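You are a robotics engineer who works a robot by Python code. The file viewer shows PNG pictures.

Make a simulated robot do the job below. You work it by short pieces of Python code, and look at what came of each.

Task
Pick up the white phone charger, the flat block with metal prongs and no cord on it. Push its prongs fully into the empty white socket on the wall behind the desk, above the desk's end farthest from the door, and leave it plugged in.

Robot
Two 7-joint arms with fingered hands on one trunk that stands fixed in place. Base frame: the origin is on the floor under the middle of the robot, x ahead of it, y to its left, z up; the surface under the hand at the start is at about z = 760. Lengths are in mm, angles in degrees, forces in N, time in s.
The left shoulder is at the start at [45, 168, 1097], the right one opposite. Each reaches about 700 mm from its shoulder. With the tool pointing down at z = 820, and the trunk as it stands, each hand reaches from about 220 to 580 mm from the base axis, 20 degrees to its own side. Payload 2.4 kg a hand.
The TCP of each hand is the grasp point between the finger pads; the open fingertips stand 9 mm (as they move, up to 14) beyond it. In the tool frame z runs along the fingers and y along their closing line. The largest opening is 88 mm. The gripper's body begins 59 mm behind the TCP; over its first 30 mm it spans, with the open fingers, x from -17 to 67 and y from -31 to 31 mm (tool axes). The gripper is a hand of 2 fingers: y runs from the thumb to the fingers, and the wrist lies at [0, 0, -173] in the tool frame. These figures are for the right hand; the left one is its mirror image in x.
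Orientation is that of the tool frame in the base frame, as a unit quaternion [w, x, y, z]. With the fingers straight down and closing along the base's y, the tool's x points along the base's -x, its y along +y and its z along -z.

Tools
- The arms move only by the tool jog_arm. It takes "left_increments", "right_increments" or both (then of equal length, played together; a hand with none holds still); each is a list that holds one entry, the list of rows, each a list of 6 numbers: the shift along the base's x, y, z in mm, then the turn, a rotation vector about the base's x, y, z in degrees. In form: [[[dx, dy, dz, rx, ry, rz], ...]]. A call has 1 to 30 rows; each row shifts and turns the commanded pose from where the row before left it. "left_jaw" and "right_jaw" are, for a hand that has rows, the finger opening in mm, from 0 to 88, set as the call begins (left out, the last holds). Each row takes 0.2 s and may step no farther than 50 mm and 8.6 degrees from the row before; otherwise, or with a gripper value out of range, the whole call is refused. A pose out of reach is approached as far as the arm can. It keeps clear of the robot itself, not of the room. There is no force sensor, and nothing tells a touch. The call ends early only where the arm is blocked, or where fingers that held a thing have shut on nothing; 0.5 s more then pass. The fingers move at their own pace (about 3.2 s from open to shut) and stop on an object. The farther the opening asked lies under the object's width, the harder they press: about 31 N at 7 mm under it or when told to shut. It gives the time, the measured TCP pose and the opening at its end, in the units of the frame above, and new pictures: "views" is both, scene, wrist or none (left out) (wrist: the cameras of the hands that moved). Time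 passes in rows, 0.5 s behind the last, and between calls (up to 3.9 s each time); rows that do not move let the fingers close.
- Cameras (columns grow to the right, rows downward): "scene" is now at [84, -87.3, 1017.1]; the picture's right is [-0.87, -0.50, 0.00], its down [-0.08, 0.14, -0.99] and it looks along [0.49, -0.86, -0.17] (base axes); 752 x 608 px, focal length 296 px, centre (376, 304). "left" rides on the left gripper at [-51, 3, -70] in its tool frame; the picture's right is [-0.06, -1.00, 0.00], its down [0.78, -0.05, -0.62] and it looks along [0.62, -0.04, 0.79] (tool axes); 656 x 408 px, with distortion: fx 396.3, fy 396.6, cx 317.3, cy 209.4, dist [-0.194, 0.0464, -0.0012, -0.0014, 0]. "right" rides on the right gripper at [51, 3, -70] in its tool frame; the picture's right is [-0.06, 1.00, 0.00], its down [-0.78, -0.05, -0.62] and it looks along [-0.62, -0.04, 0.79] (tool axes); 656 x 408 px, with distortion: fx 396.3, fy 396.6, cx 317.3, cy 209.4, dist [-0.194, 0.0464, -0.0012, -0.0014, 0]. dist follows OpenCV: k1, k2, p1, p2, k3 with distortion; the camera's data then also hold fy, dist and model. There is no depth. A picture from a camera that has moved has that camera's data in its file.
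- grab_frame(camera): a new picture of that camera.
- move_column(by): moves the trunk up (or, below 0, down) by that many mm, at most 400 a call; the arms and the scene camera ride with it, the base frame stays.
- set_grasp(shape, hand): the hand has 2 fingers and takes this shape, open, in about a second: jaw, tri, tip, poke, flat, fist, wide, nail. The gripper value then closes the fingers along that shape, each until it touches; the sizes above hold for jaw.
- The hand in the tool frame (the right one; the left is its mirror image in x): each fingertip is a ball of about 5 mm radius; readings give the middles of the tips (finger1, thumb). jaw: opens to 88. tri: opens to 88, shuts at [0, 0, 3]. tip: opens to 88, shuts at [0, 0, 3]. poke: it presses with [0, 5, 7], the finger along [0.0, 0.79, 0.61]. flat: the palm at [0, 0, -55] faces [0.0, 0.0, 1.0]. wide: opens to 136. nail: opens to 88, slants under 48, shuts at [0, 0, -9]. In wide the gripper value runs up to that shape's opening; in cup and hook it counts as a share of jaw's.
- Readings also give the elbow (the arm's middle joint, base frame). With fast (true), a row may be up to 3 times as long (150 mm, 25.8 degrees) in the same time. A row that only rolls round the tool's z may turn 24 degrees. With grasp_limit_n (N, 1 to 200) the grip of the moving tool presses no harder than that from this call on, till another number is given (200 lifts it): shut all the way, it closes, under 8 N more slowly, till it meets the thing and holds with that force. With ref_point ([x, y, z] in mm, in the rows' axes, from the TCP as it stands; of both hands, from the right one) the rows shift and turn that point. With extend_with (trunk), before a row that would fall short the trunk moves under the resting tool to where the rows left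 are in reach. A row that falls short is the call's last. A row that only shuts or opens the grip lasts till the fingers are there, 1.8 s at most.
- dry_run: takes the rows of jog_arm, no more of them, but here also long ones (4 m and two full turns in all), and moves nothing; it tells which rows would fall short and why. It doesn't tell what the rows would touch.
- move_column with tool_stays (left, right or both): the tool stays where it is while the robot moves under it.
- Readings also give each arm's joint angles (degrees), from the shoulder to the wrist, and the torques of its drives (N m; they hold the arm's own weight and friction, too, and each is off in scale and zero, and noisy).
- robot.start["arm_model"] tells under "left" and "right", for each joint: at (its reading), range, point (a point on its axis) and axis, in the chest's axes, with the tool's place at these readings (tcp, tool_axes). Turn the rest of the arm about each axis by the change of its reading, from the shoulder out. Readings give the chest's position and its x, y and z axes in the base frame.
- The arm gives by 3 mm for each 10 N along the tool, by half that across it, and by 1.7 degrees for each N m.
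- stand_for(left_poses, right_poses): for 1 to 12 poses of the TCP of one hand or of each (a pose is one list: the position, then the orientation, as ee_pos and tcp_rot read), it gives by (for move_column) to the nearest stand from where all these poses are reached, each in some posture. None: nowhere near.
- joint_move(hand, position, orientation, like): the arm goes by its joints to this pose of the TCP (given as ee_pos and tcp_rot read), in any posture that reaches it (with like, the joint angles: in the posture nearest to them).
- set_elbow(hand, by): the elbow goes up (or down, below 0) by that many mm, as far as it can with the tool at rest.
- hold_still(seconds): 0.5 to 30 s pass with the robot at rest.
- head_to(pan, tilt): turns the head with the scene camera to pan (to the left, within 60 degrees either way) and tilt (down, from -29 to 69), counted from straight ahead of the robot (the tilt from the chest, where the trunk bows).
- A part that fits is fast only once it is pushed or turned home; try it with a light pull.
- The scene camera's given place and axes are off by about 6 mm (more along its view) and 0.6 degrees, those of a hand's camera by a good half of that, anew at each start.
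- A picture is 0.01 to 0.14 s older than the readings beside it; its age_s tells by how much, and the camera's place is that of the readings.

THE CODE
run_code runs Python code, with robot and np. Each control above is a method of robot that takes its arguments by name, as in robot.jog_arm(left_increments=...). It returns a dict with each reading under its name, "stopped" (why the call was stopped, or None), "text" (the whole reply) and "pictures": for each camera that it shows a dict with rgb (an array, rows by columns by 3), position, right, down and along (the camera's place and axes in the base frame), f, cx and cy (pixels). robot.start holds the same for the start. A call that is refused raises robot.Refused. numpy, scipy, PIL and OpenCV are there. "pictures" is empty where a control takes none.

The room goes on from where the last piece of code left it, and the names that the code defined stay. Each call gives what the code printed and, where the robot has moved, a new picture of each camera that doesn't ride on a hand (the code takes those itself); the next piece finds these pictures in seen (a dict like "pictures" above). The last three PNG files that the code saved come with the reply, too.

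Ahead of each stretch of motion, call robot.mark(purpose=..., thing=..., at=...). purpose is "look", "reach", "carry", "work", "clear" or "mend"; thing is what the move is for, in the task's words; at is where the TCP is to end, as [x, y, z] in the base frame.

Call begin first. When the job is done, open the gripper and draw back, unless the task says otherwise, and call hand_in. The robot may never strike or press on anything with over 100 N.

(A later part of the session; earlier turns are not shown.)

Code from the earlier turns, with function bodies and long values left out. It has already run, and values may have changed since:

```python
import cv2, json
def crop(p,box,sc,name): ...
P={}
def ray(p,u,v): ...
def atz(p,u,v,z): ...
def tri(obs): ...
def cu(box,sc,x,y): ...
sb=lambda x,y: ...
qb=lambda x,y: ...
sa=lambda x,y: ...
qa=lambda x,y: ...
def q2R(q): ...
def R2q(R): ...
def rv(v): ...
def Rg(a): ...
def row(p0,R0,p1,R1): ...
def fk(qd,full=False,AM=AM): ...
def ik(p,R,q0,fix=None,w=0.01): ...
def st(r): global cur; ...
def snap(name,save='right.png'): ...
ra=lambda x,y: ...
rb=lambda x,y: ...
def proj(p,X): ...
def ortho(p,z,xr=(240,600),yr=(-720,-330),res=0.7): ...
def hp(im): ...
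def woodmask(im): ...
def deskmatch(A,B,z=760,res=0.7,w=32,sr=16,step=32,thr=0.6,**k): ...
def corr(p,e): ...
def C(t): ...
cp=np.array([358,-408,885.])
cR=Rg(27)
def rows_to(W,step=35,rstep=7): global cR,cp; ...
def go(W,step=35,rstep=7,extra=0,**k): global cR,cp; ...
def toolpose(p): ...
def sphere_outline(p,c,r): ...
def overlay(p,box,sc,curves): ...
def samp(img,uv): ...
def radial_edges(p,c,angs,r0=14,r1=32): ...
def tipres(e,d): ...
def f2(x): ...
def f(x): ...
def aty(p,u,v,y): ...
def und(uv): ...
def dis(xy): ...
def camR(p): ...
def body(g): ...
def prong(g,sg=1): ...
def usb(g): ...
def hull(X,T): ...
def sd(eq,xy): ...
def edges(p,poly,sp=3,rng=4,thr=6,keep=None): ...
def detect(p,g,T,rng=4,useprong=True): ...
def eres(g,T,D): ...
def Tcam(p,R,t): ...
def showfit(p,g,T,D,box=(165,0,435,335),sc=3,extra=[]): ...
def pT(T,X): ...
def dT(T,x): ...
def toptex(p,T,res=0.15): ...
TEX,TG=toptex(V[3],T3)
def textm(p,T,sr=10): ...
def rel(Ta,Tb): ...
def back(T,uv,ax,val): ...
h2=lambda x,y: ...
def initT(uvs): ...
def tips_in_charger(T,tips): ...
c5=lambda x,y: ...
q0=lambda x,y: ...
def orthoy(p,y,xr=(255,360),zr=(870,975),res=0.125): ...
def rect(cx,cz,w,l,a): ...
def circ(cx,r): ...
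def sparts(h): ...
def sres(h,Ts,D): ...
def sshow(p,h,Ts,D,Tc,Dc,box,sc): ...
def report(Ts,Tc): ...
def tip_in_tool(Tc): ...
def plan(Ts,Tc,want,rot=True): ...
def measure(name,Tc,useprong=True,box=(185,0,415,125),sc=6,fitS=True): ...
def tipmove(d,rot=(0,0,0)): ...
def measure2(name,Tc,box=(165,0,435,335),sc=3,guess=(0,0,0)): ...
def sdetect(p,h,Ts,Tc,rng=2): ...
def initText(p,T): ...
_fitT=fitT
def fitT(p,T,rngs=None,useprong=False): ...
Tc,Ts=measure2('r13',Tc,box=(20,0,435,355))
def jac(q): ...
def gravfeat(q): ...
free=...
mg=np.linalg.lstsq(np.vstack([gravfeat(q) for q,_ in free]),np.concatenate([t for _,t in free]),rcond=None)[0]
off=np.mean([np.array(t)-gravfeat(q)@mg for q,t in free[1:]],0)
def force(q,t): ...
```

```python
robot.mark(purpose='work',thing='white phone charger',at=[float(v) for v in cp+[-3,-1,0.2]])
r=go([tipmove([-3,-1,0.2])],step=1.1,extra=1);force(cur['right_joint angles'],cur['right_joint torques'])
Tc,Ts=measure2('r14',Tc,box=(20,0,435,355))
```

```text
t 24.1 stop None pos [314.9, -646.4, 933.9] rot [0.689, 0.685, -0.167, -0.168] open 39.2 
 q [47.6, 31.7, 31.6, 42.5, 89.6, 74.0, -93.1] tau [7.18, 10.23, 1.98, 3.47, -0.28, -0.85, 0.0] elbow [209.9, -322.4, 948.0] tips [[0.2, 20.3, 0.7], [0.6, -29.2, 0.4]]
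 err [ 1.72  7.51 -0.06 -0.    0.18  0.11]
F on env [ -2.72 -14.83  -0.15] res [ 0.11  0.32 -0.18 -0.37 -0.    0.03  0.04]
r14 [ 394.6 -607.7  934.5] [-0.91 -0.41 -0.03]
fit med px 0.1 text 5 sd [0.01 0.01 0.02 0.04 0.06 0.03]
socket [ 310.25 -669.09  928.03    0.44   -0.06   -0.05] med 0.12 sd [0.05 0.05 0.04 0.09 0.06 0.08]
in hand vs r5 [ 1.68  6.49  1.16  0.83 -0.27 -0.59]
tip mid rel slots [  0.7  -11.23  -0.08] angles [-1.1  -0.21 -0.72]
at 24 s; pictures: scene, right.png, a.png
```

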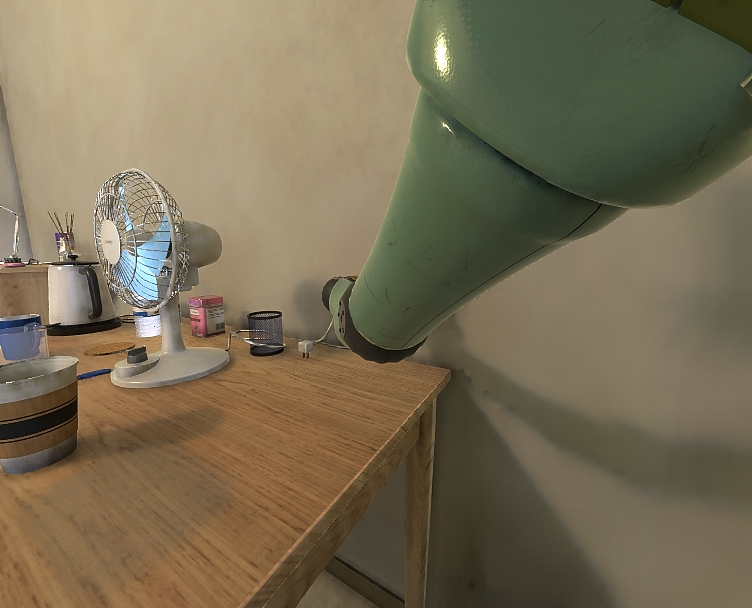

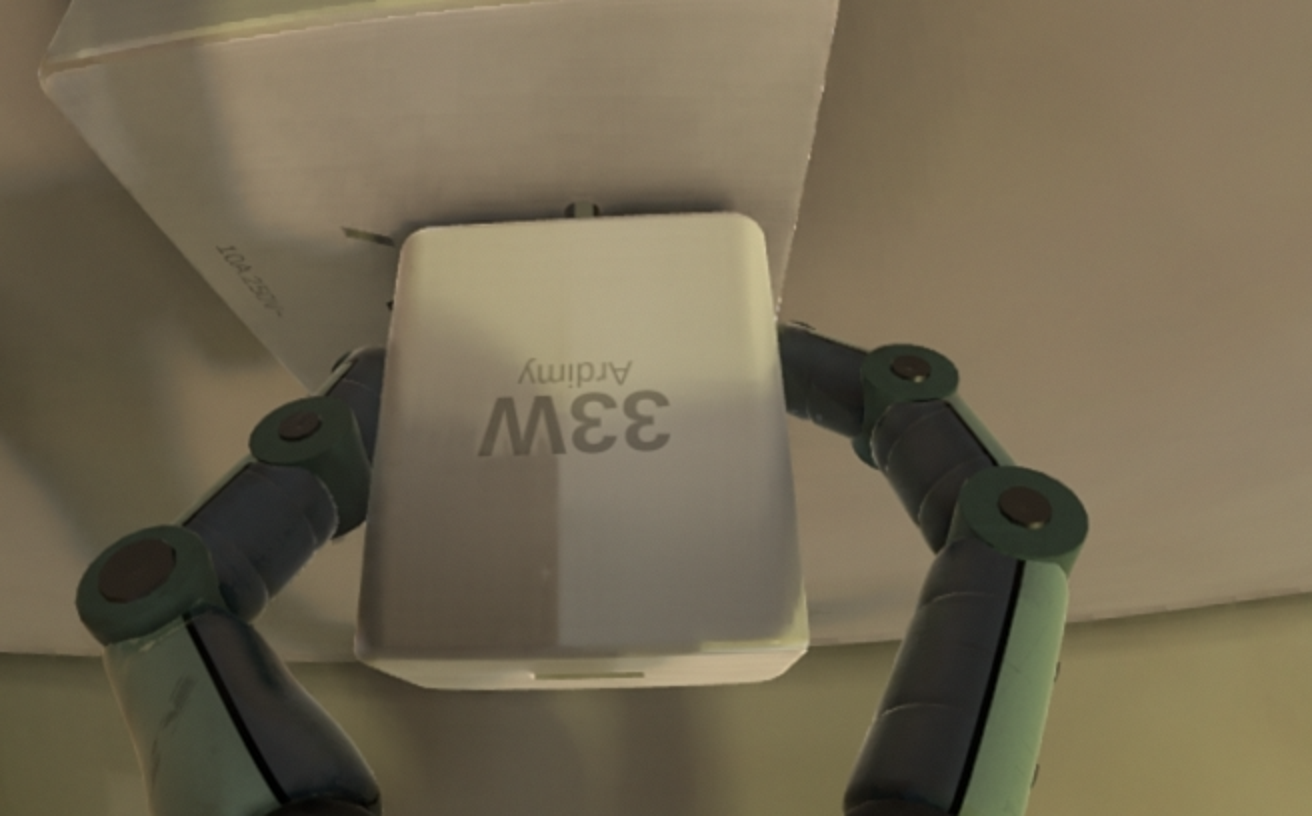

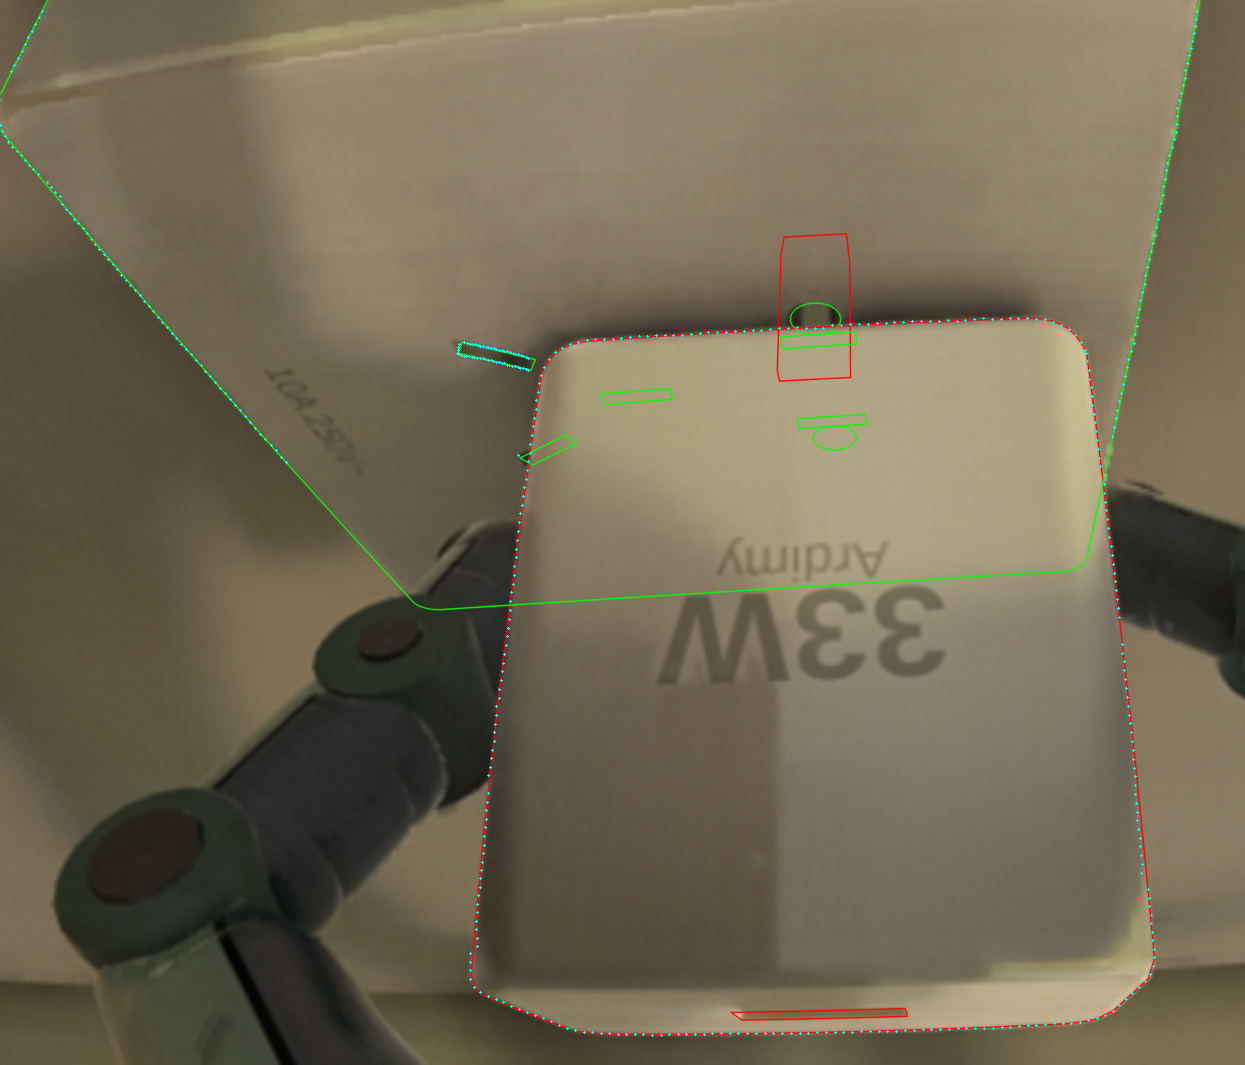

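```python
robot.mark(purpose='work',thing='white phone charger',at=[float(v) for v in cp+[-1.3,-7,0.6]])
r=go([tipmove([-0.7,-2,0.4]),tipmove([-1.3,-7,0.6])],step=1.8,extra=1);force(cur['right_joint angles'],cur['right_joint torques'])
Tc,Ts=measure2('r15',Tc,box=(0,0,435,365))
```

```text
t 25.3 stop None pos [314.7, -653.4, 935.0] rot [0.689, 0.685, -0.167, -0.17] open 38.9 
 q [49.4, 33.3, 31.1, 38.5, 89.2, 73.3, -91.3] tau [7.2, 11.27, 2.2, 3.26, -0.1, -1.4, 0.04] elbow [213.4, -327.2, 957.4] tips [[0.5, 19.8, 0.0], [0.0, -29.6, 0.9]]
 err [ 2.82  7.51  0.44  0.04  0.34 -0.05]
F on env [ -1.99 -20.26  -1.3 ] res [ 0.31  0.3  -0.15 -0.4   0.    0.03  0.08]
r15 [ 394.  -615.1  935.9] [-0.91 -0.41 -0.03]
fit med px 0.1 text 5 sd [0.01 0.01 0.02 0.04 0.06 0.03]
socket [ 310.38 -669.46  928.56    0.28    0.05   -0.05] med 0.1 sd [0.06 0.05 0.04 0.09 0.07 0.09]
in hand vs r5 [ 2.09  8.97  1.33 -0.21 -0.1  -0.03]
tip mid rel slots [  0.7  -15.53  -0.16] angles [-0.28 -0.13  0.16]
at 25 s; pictures: scene, right.png, a.png
```

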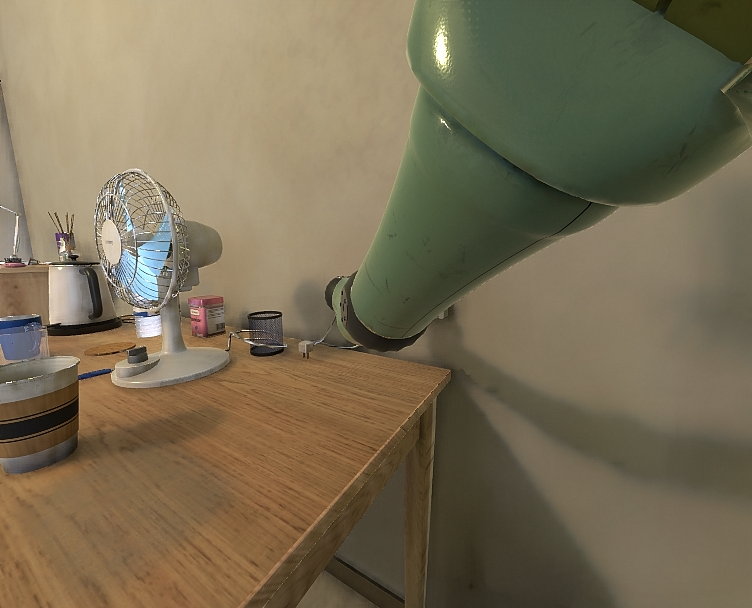

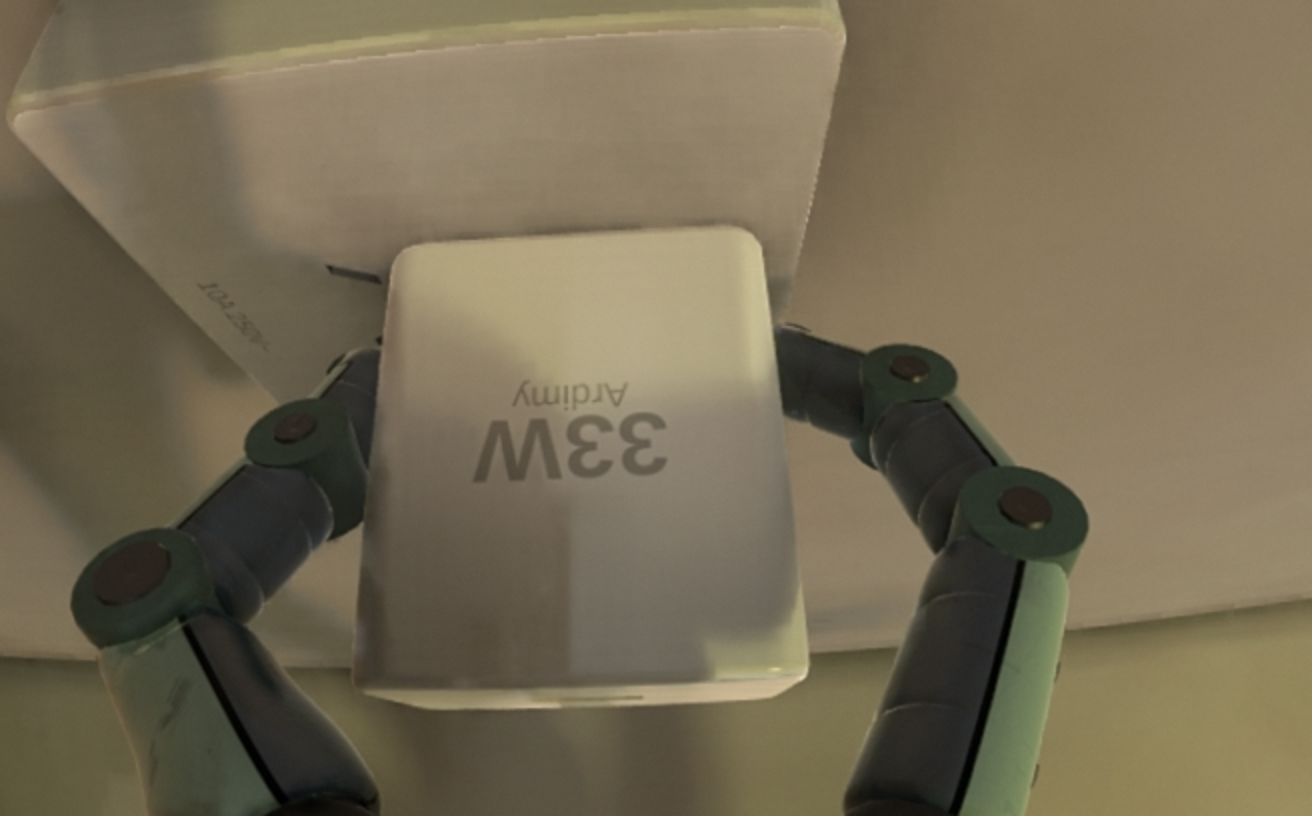

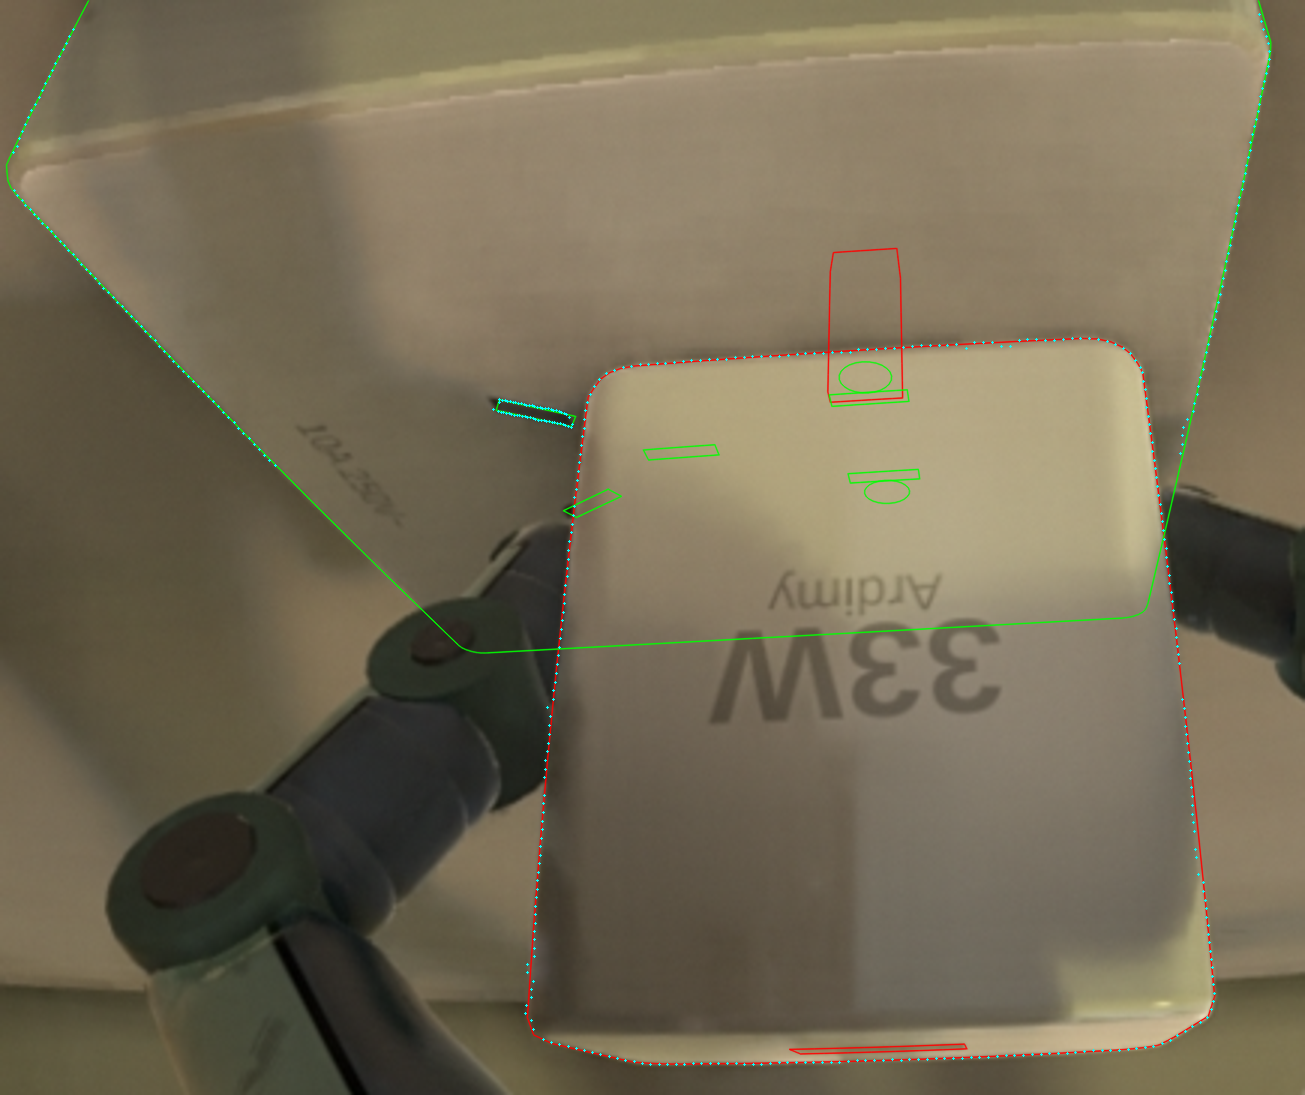

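```python
robot.mark(purpose='work',thing='white phone charger',at=[float(v) for v in cp+[-0.5,-2.5,0]])
r=go([tipmove([-0.5,-2.5,0])],step=1.4,extra=0);force(cur['right_joint angles'],cur['right_joint torques'])
Tc,Ts=measure2('r16',Tc,box=(0,0,435,385))
robot.mark(purpose='work',thing='white phone charger',at=[float(v) for v in cp+[2.8,10,0]])
r=go([tipmove([2.8,10,0])],step=2.7,extra=0);force(cur['right_joint angles'],cur['right_joint torques'])
Tc,Ts=measure2('r17',Tc,box=(0,0,435,385))
```

```text
t 26.2 stop None pos [315.4, -655.3, 934.4] rot [0.688, 0.685, -0.168, -0.17] open 38.9 
 q [50.0, 33.7, 30.9, 37.3, 89.0, 73.1, -90.7] tau [7.25, 11.53, 1.91, 3.51, -0.24, -1.5, 0.03] elbow [213.2, -329.5, 958.8] tips [[0.5, 19.8, 0.0], [-0.4, -30.7, -1.4]]
 err [ 4.02  8.11 -0.16  0.09  0.24 -0.14]
F on env [ -1.55 -20.59  -0.56] res [ 0.09  0.34 -0.21 -0.41 -0.    0.03  0.07]
r16 [ 393.5 -617.3  936.3] [-0.91 -0.41 -0.03]
fit med px 0.1 text 5 sd [0.01 0.01 0.02 0.04 0.06 0.02]
socket [ 309.97 -669.73  928.9     0.09   -0.05    0.19] med 0.11 sd [0.06 0.04 0.03 0.08 0.07 0.09]
in hand vs r5 [ 2.1  10.95  1.45 -0.23 -0.14 -0.05]
tip mid rel slots [  0.73 -15.55  -0.12] angles [-0.14 -0.07 -0.02]
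t 27.2 stop None pos [315.8, -654.3, 934.5] rot [0.689, 0.684, -0.167, -0.168] open 38.9 
 q [48.3, 32.4, 31.6, 41.2, 89.3, 73.4, -92.6] tau [6.06, 5.36, 1.6, 3.35, 0.05, 0.23, -0.08] elbow [209.0, -327.8, 953.0] tips [[0.5, 19.8, 1.6], [0.3, -29.3, 0.4]]
 err [ 1.62 -0.89 -0.06 -0.08  0.2   0.09]
F on env [-3.26 -2.06 -2.42] res [-0.31 -0.12  0.03  0.32  0.02 -0.01 -0.04]
r17 [ 393.1 -617.1  936.2] [-0.91 -0.41 -0.03]
fit med px 0.11 text 5 sd [0.01 0.01 0.02 0.04 0.06 0.03]
socket [ 309.67 -671.26  928.87    0.22   -0.11    0.15] med 0.11 sd [0.06 0.05 0.04 0.09 0.07 0.09]
in hand vs r5 [ 2.02  9.36  1.55 -0.17 -0.17  0.1 ]
tip mid rel slots [  0.77 -15.5   -0.08] angles [-0.22 -0.07  0.  ]
at 27 s; pictures: scene, right.png, a.png
```

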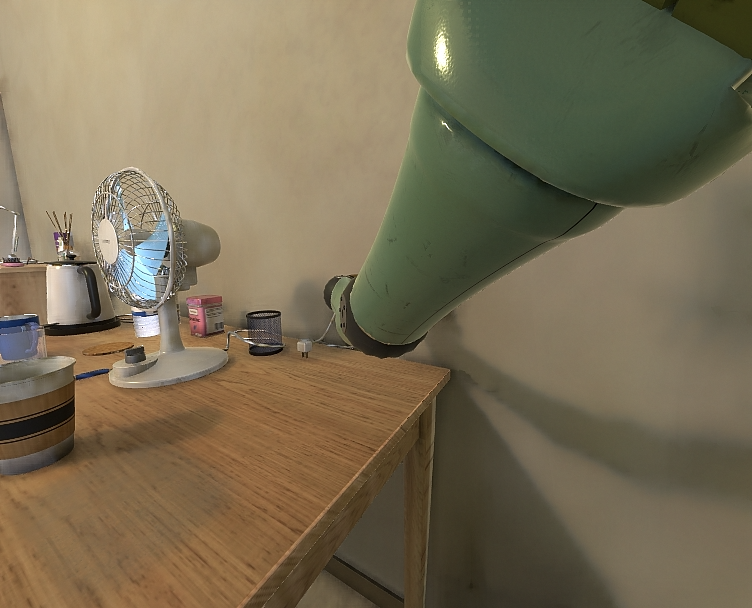

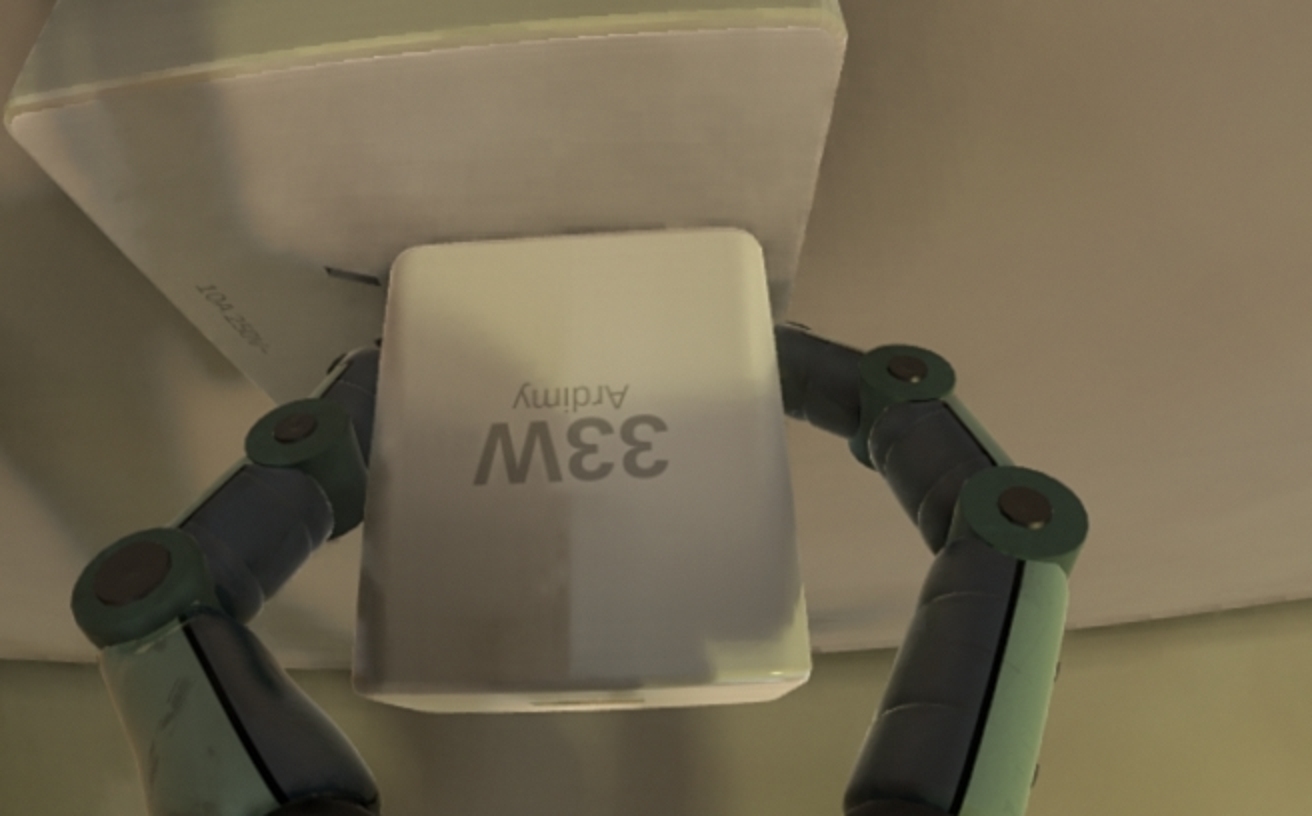

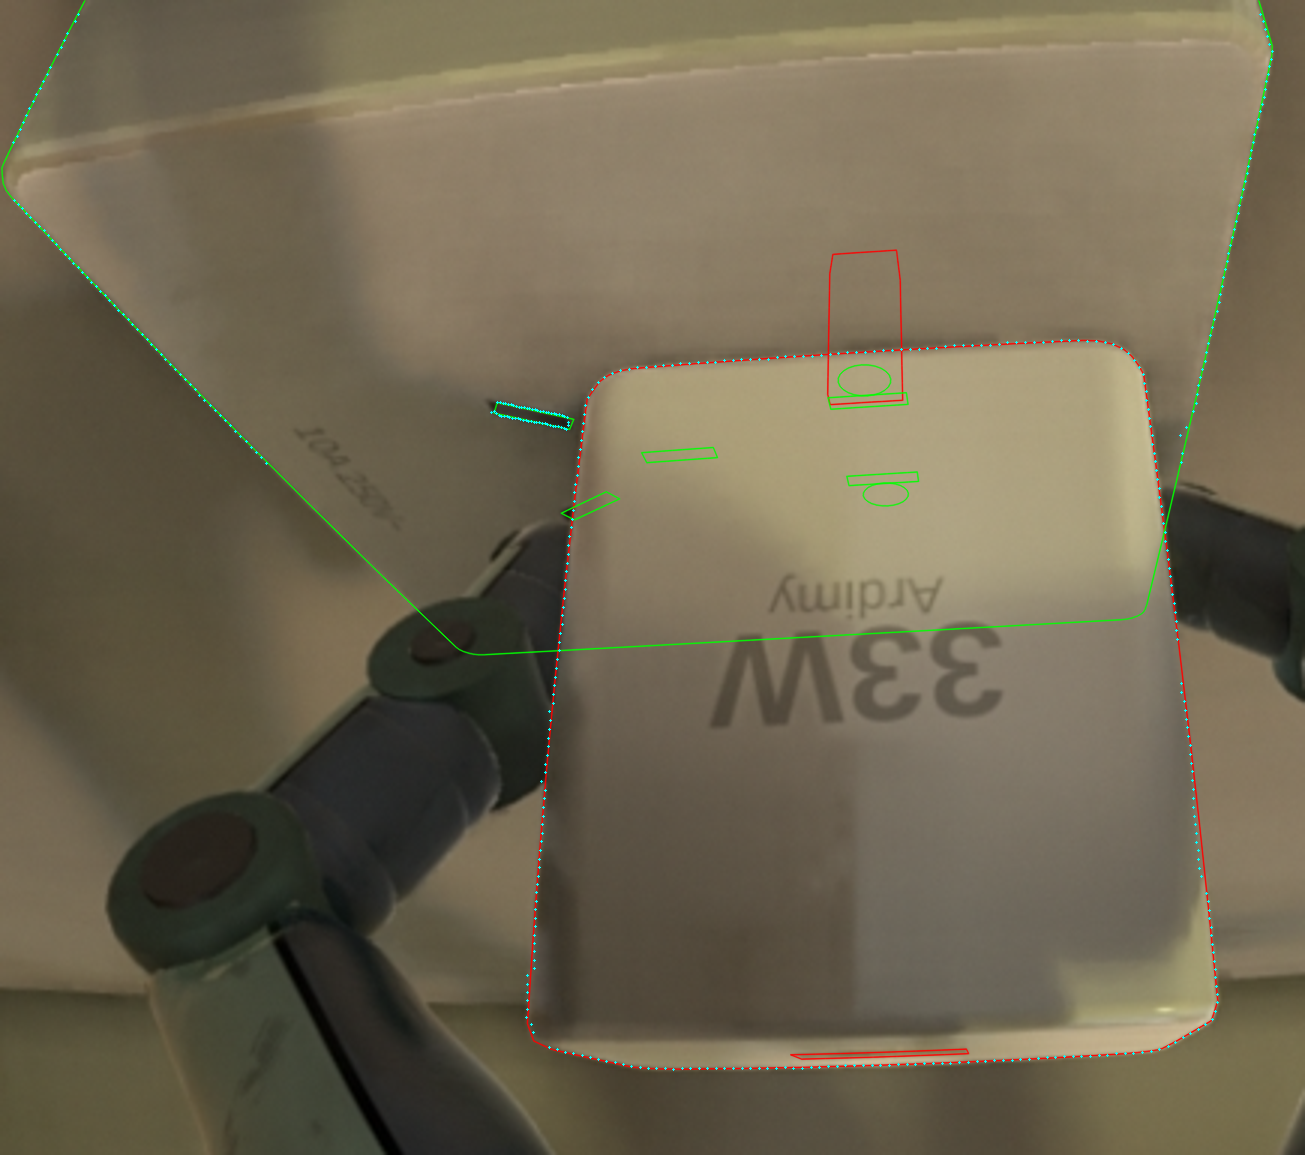

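```python
robot.mark(purpose='work',thing='white phone charger',at=[float(v) for v in cp+[0.9,1.8,0]])
r=go([tipmove([0.9,1.8,0])],step=1.1,extra=0);force(cur['right_joint angles'],cur['right_joint torques'])
Tc,Ts=measure2('r18',Tc,box=(0,0,435,385))
```

```text
t 27.7 stop None pos [314.4, -652.8, 933.5] rot [0.689, 0.684, -0.168, -0.169] open 38.9 
 q [48.2, 32.3, 31.6, 41.5, 89.2, 73.6, -92.6] tau [7.24, 3.3, 0.48, 2.97, -0.12, 0.43, -0.01] elbow [209.8, -325.0, 950.4] tips [[0.5, 19.8, 1.6], [0.3, -29.3, 0.4]]
 err [-0.68 -1.19 -1.06 -0.08  0.2  -0.06]
F on env [-1.09  4.26 -1.62] res [ 0.31  0.14 -0.05 -0.24 -0.    0.02  0.03]
r18 [ 393.3 -616.6  936.1] [-0.91 -0.41 -0.03]
fit med px 0.1 text 5 sd [0.01 0.01 0.02 0.04 0.06 0.02]
socket [ 309.84 -671.16  928.92    0.2     0.07   -0.02] med 0.11 sd [0.06 0.05 0.04 0.09 0.07 0.09]
in hand vs r5 [ 1.97  8.8   1.4  -0.24 -0.12  0.18]
tip mid rel slots [  0.68 -15.58  -0.17] angles [-0.19 -0.2   0.19]
at 28 s; pictures: scene, right.png, a.png
```

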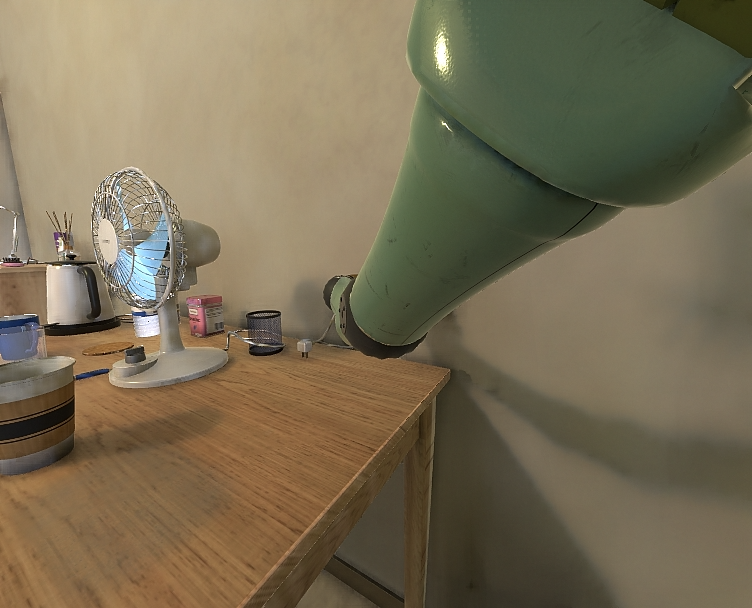

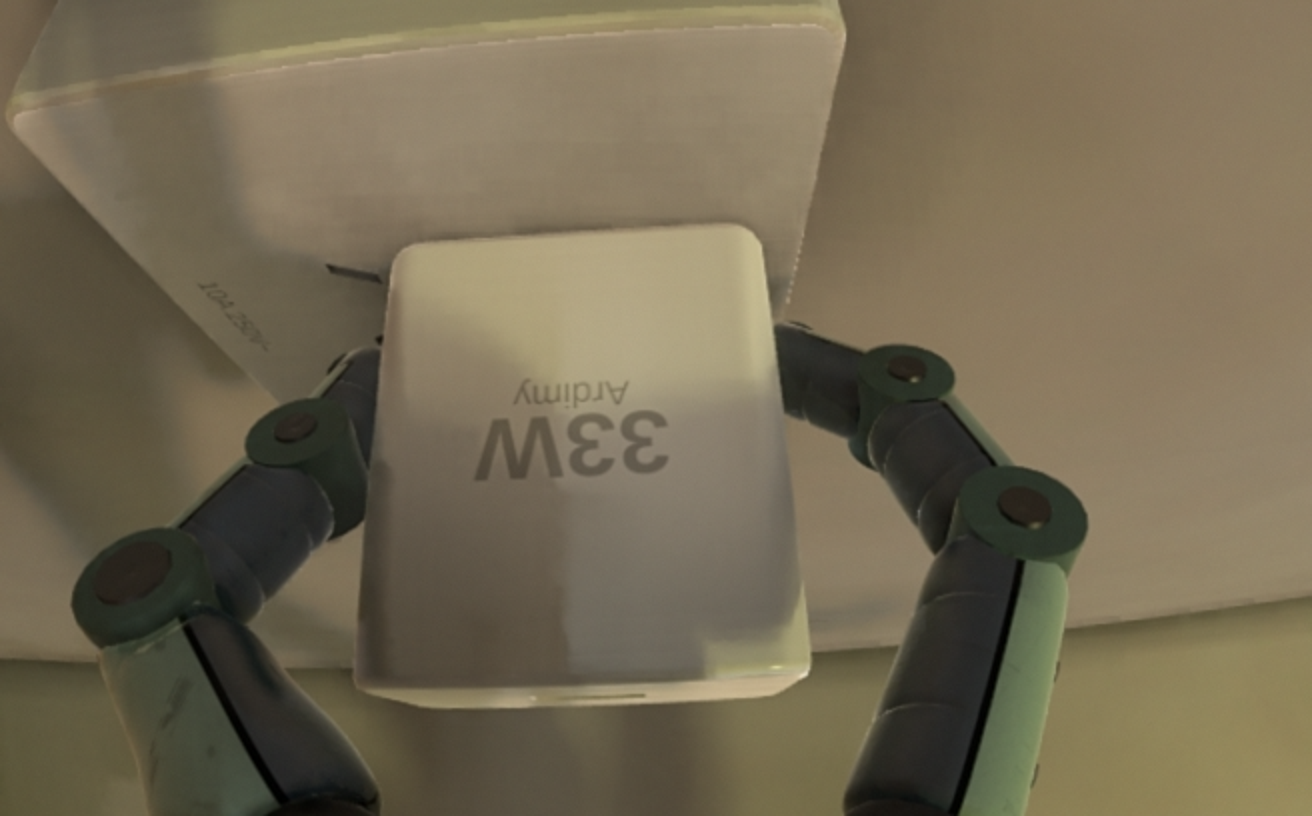

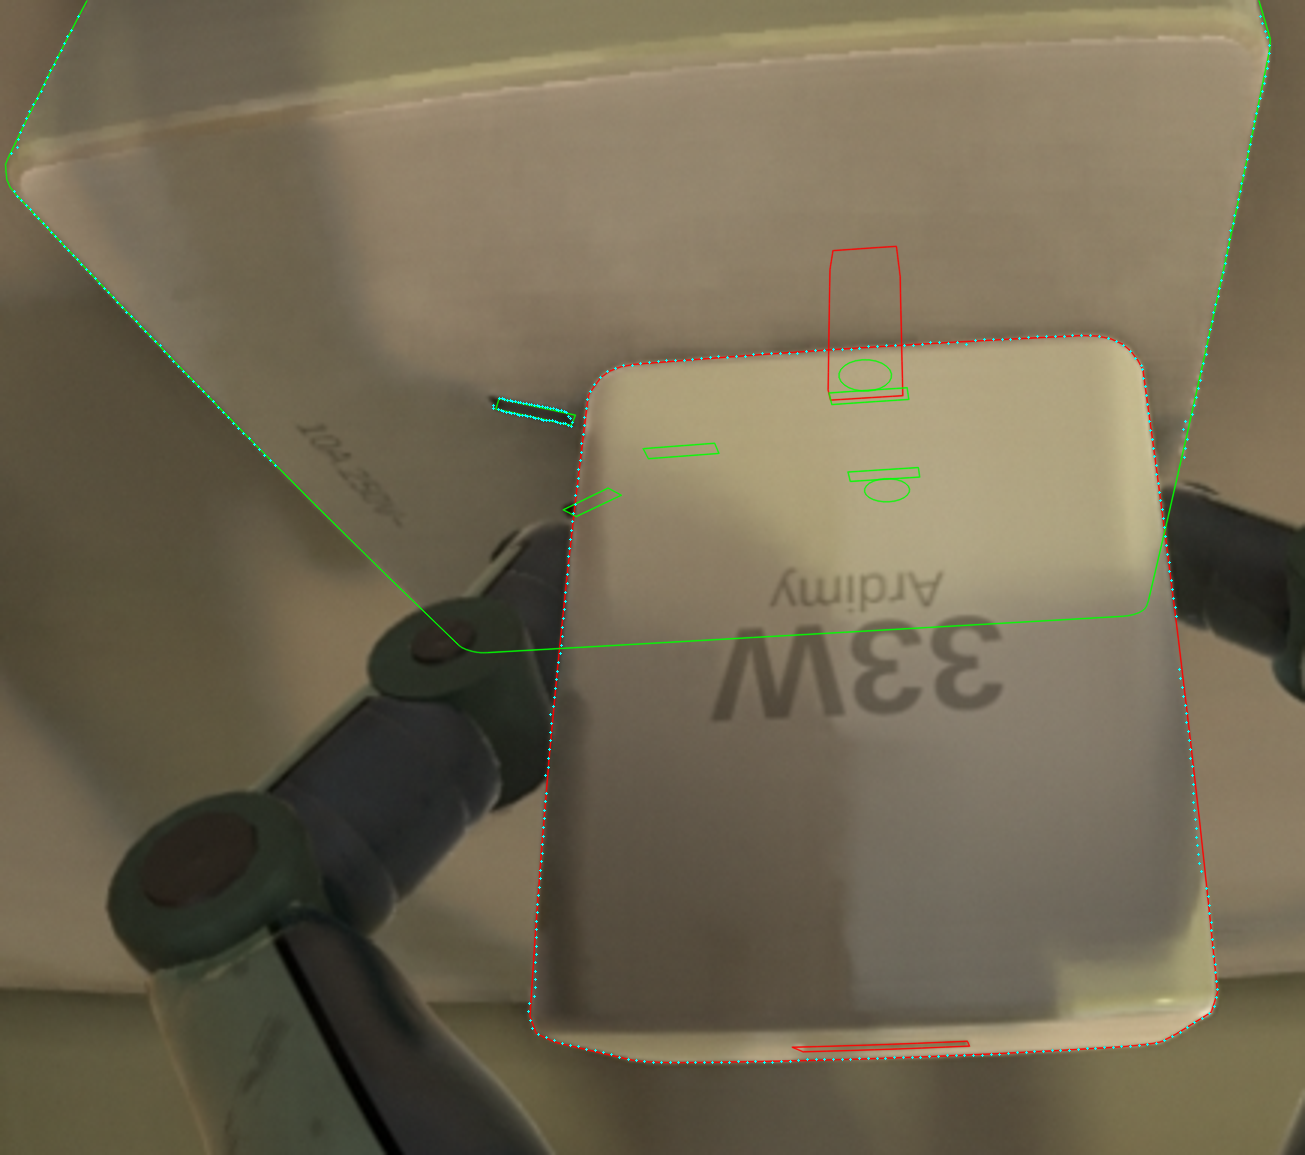

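```python
pe=cp+[75,115,0]
robot.mark(purpose='clear',thing='white phone charger',at=[float(v) for v in pe])
r=robot.jog_arm(right_increments=[[[0.]*6]],right_jaw=72);st(r)
Tc,Ts=measure2('r19',Tc,box=(0,0,435,385))
```

```text
t 29.7 stop None pos [315.1, -651.5, 934.8] rot [0.689, 0.685, -0.168, -0.169] open 71.7 
 q [48.0, 31.9, 31.8, 42.2, 89.3, 73.7, -93.1] tau [7.02, 3.83, 0.51, 3.63, -0.22, -0.04, -0.07] elbow [212.0, -322.3, 952.5] tips [[-0.4, 41.8, 2.9], [-0.3, -42.1, 2.8]]
r19 [ 393.2 -614.3  937.2] [-0.91 -0.41 -0.03]
fit med px 0.1 text 5 sd [0.01 0.01 0.02 0.04 0.07 0.03]
socket [ 309.84 -670.63  929.66    0.43   -0.1    -0.07] med 0.09 sd [0.05 0.04 0.03 0.09 0.06 0.08]
in hand vs r5 [ 2.16  7.15  1.53 -0.27 -0.09  0.1 ]
tip mid rel slots [  0.75 -15.45  -0.17] angles [-0.41 -0.13  0.27]
at 30 s; pictures: scene, right.png, a.png
```

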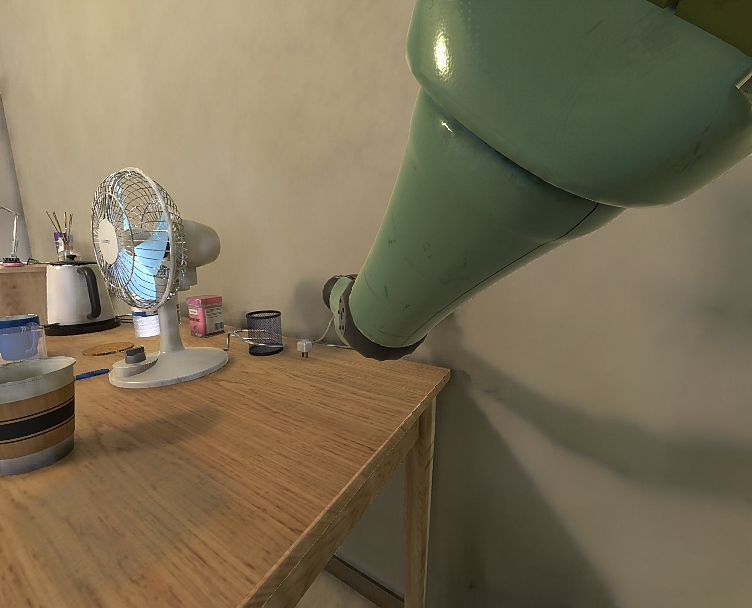

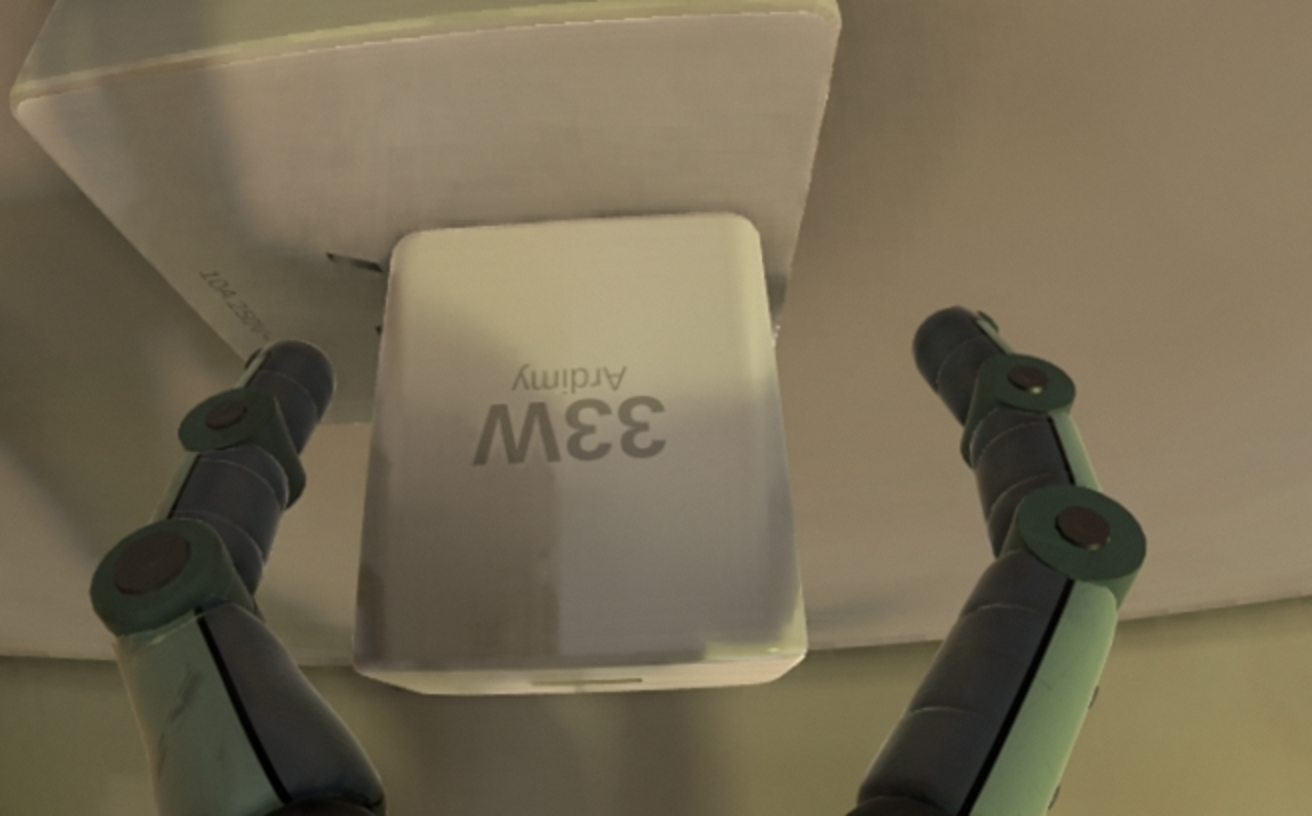

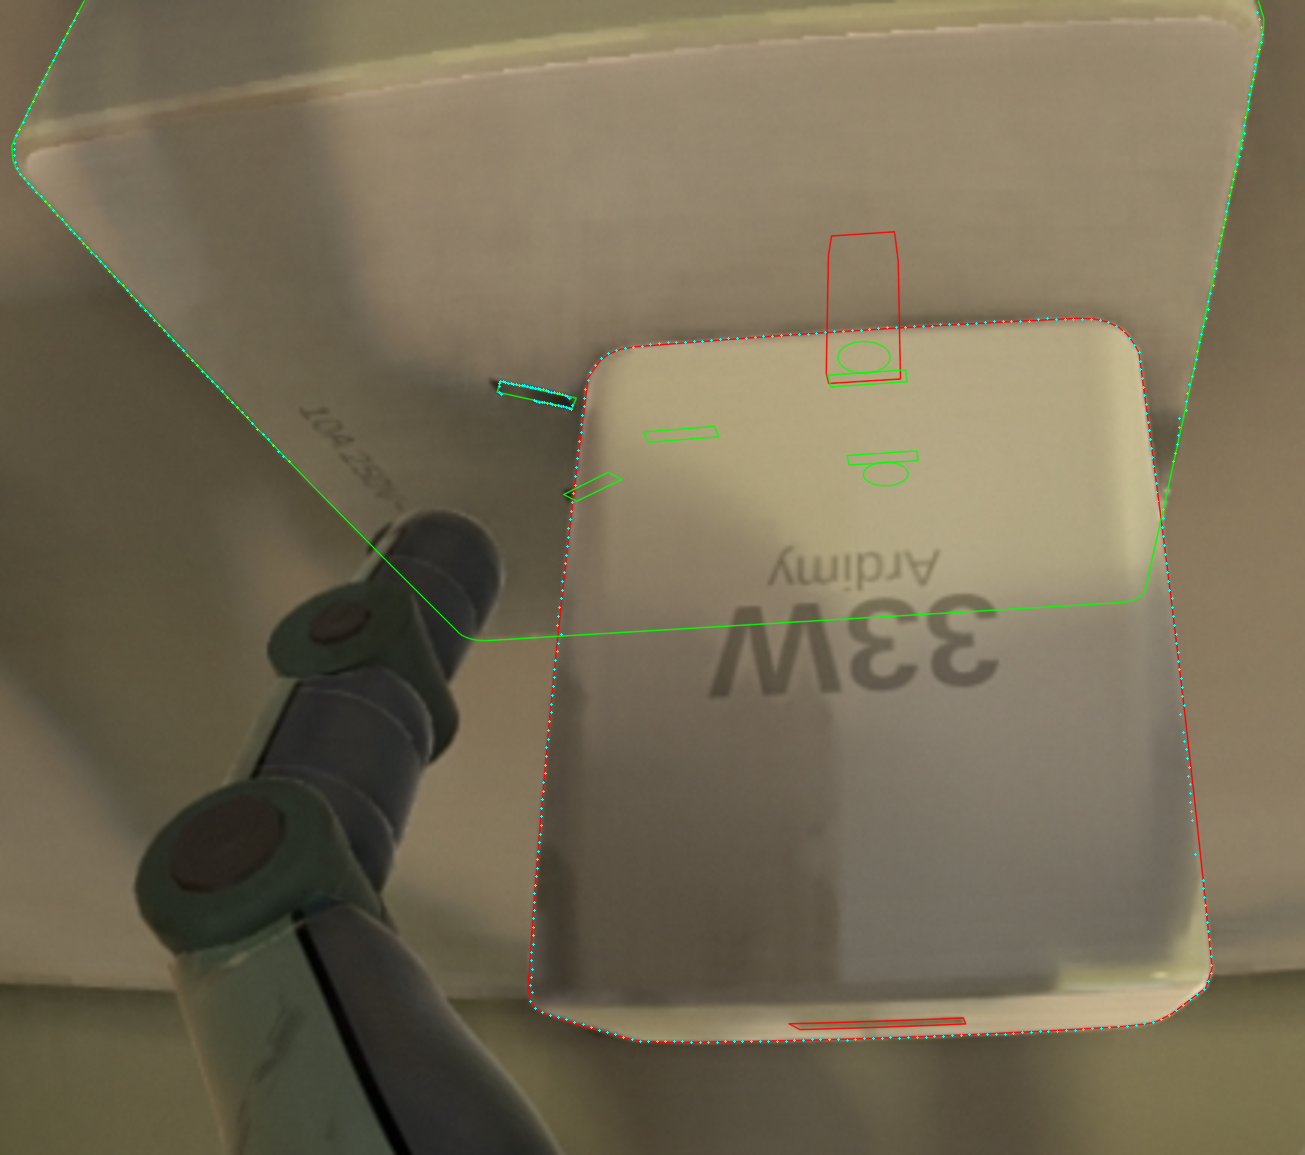

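```python
r=go([(cp+(pe-cp)*0.15,cR),(pe,cR)],step=20)
snap('r20');
```

```text
t 31.8 stop None pos [388.1, -537.8, 935.7] rot [0.689, 0.685, -0.168, -0.169] open 71.7 
 q [52.4, 16.9, 26.1, 46.9, 81.8, 87.0, -95.1] tau [8.5, 1.96, 0.24, 3.58, -0.24, -0.09, -0.07] elbow [247.5, -257.6, 938.7] tips [[-0.4, 41.8, 2.9], [-0.3, -42.1, 2.8]]
 err [-1.98 -1.19  1.14 -0.    0.18 -0.04]
r20 [ 467.1 -499.8  936.9] [-0.91 -0.41 -0.03]
at 32 s; pictures: scene, right.png
```

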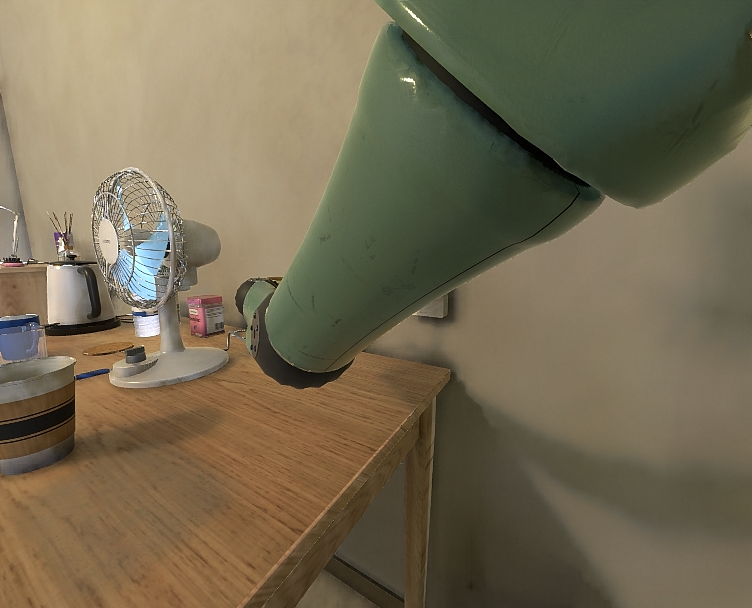

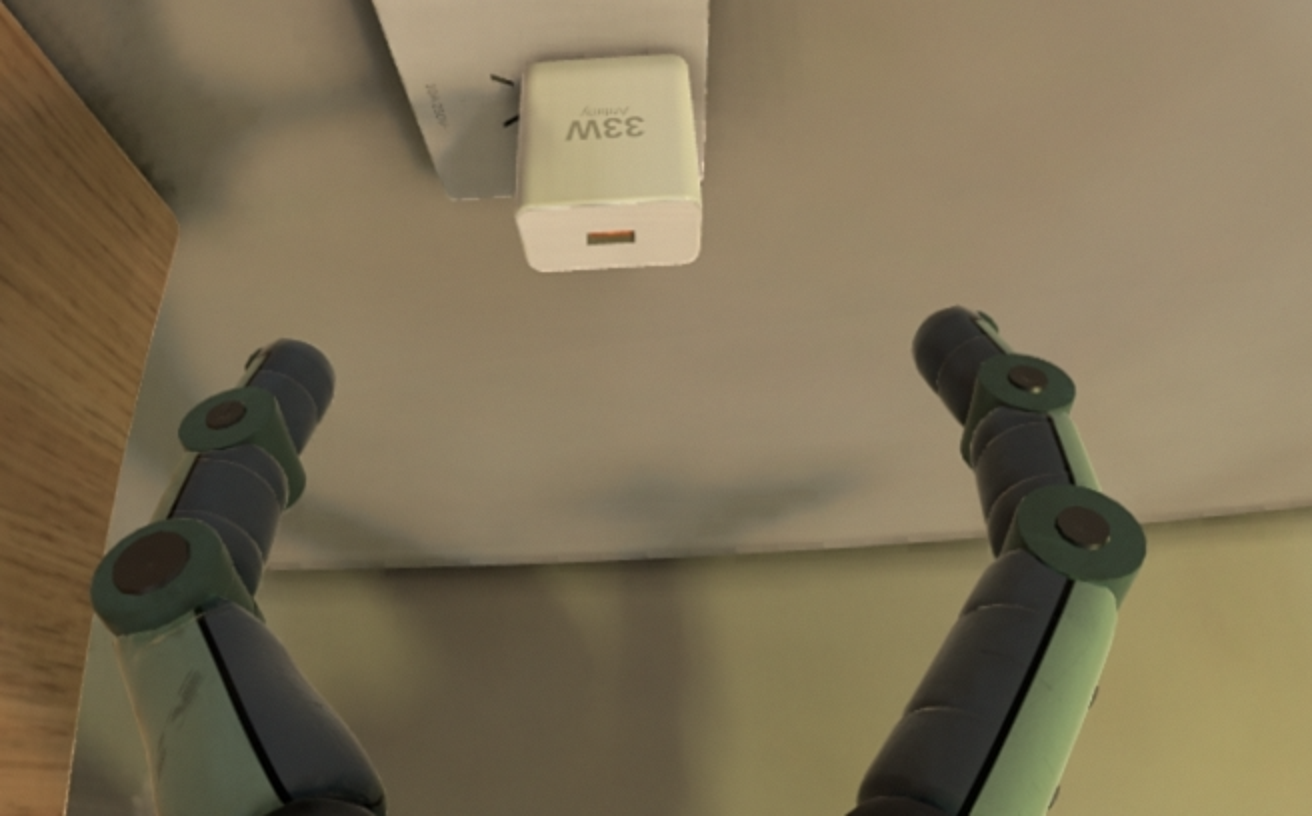

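Request:
hand_in()

```text
Handed in.
```

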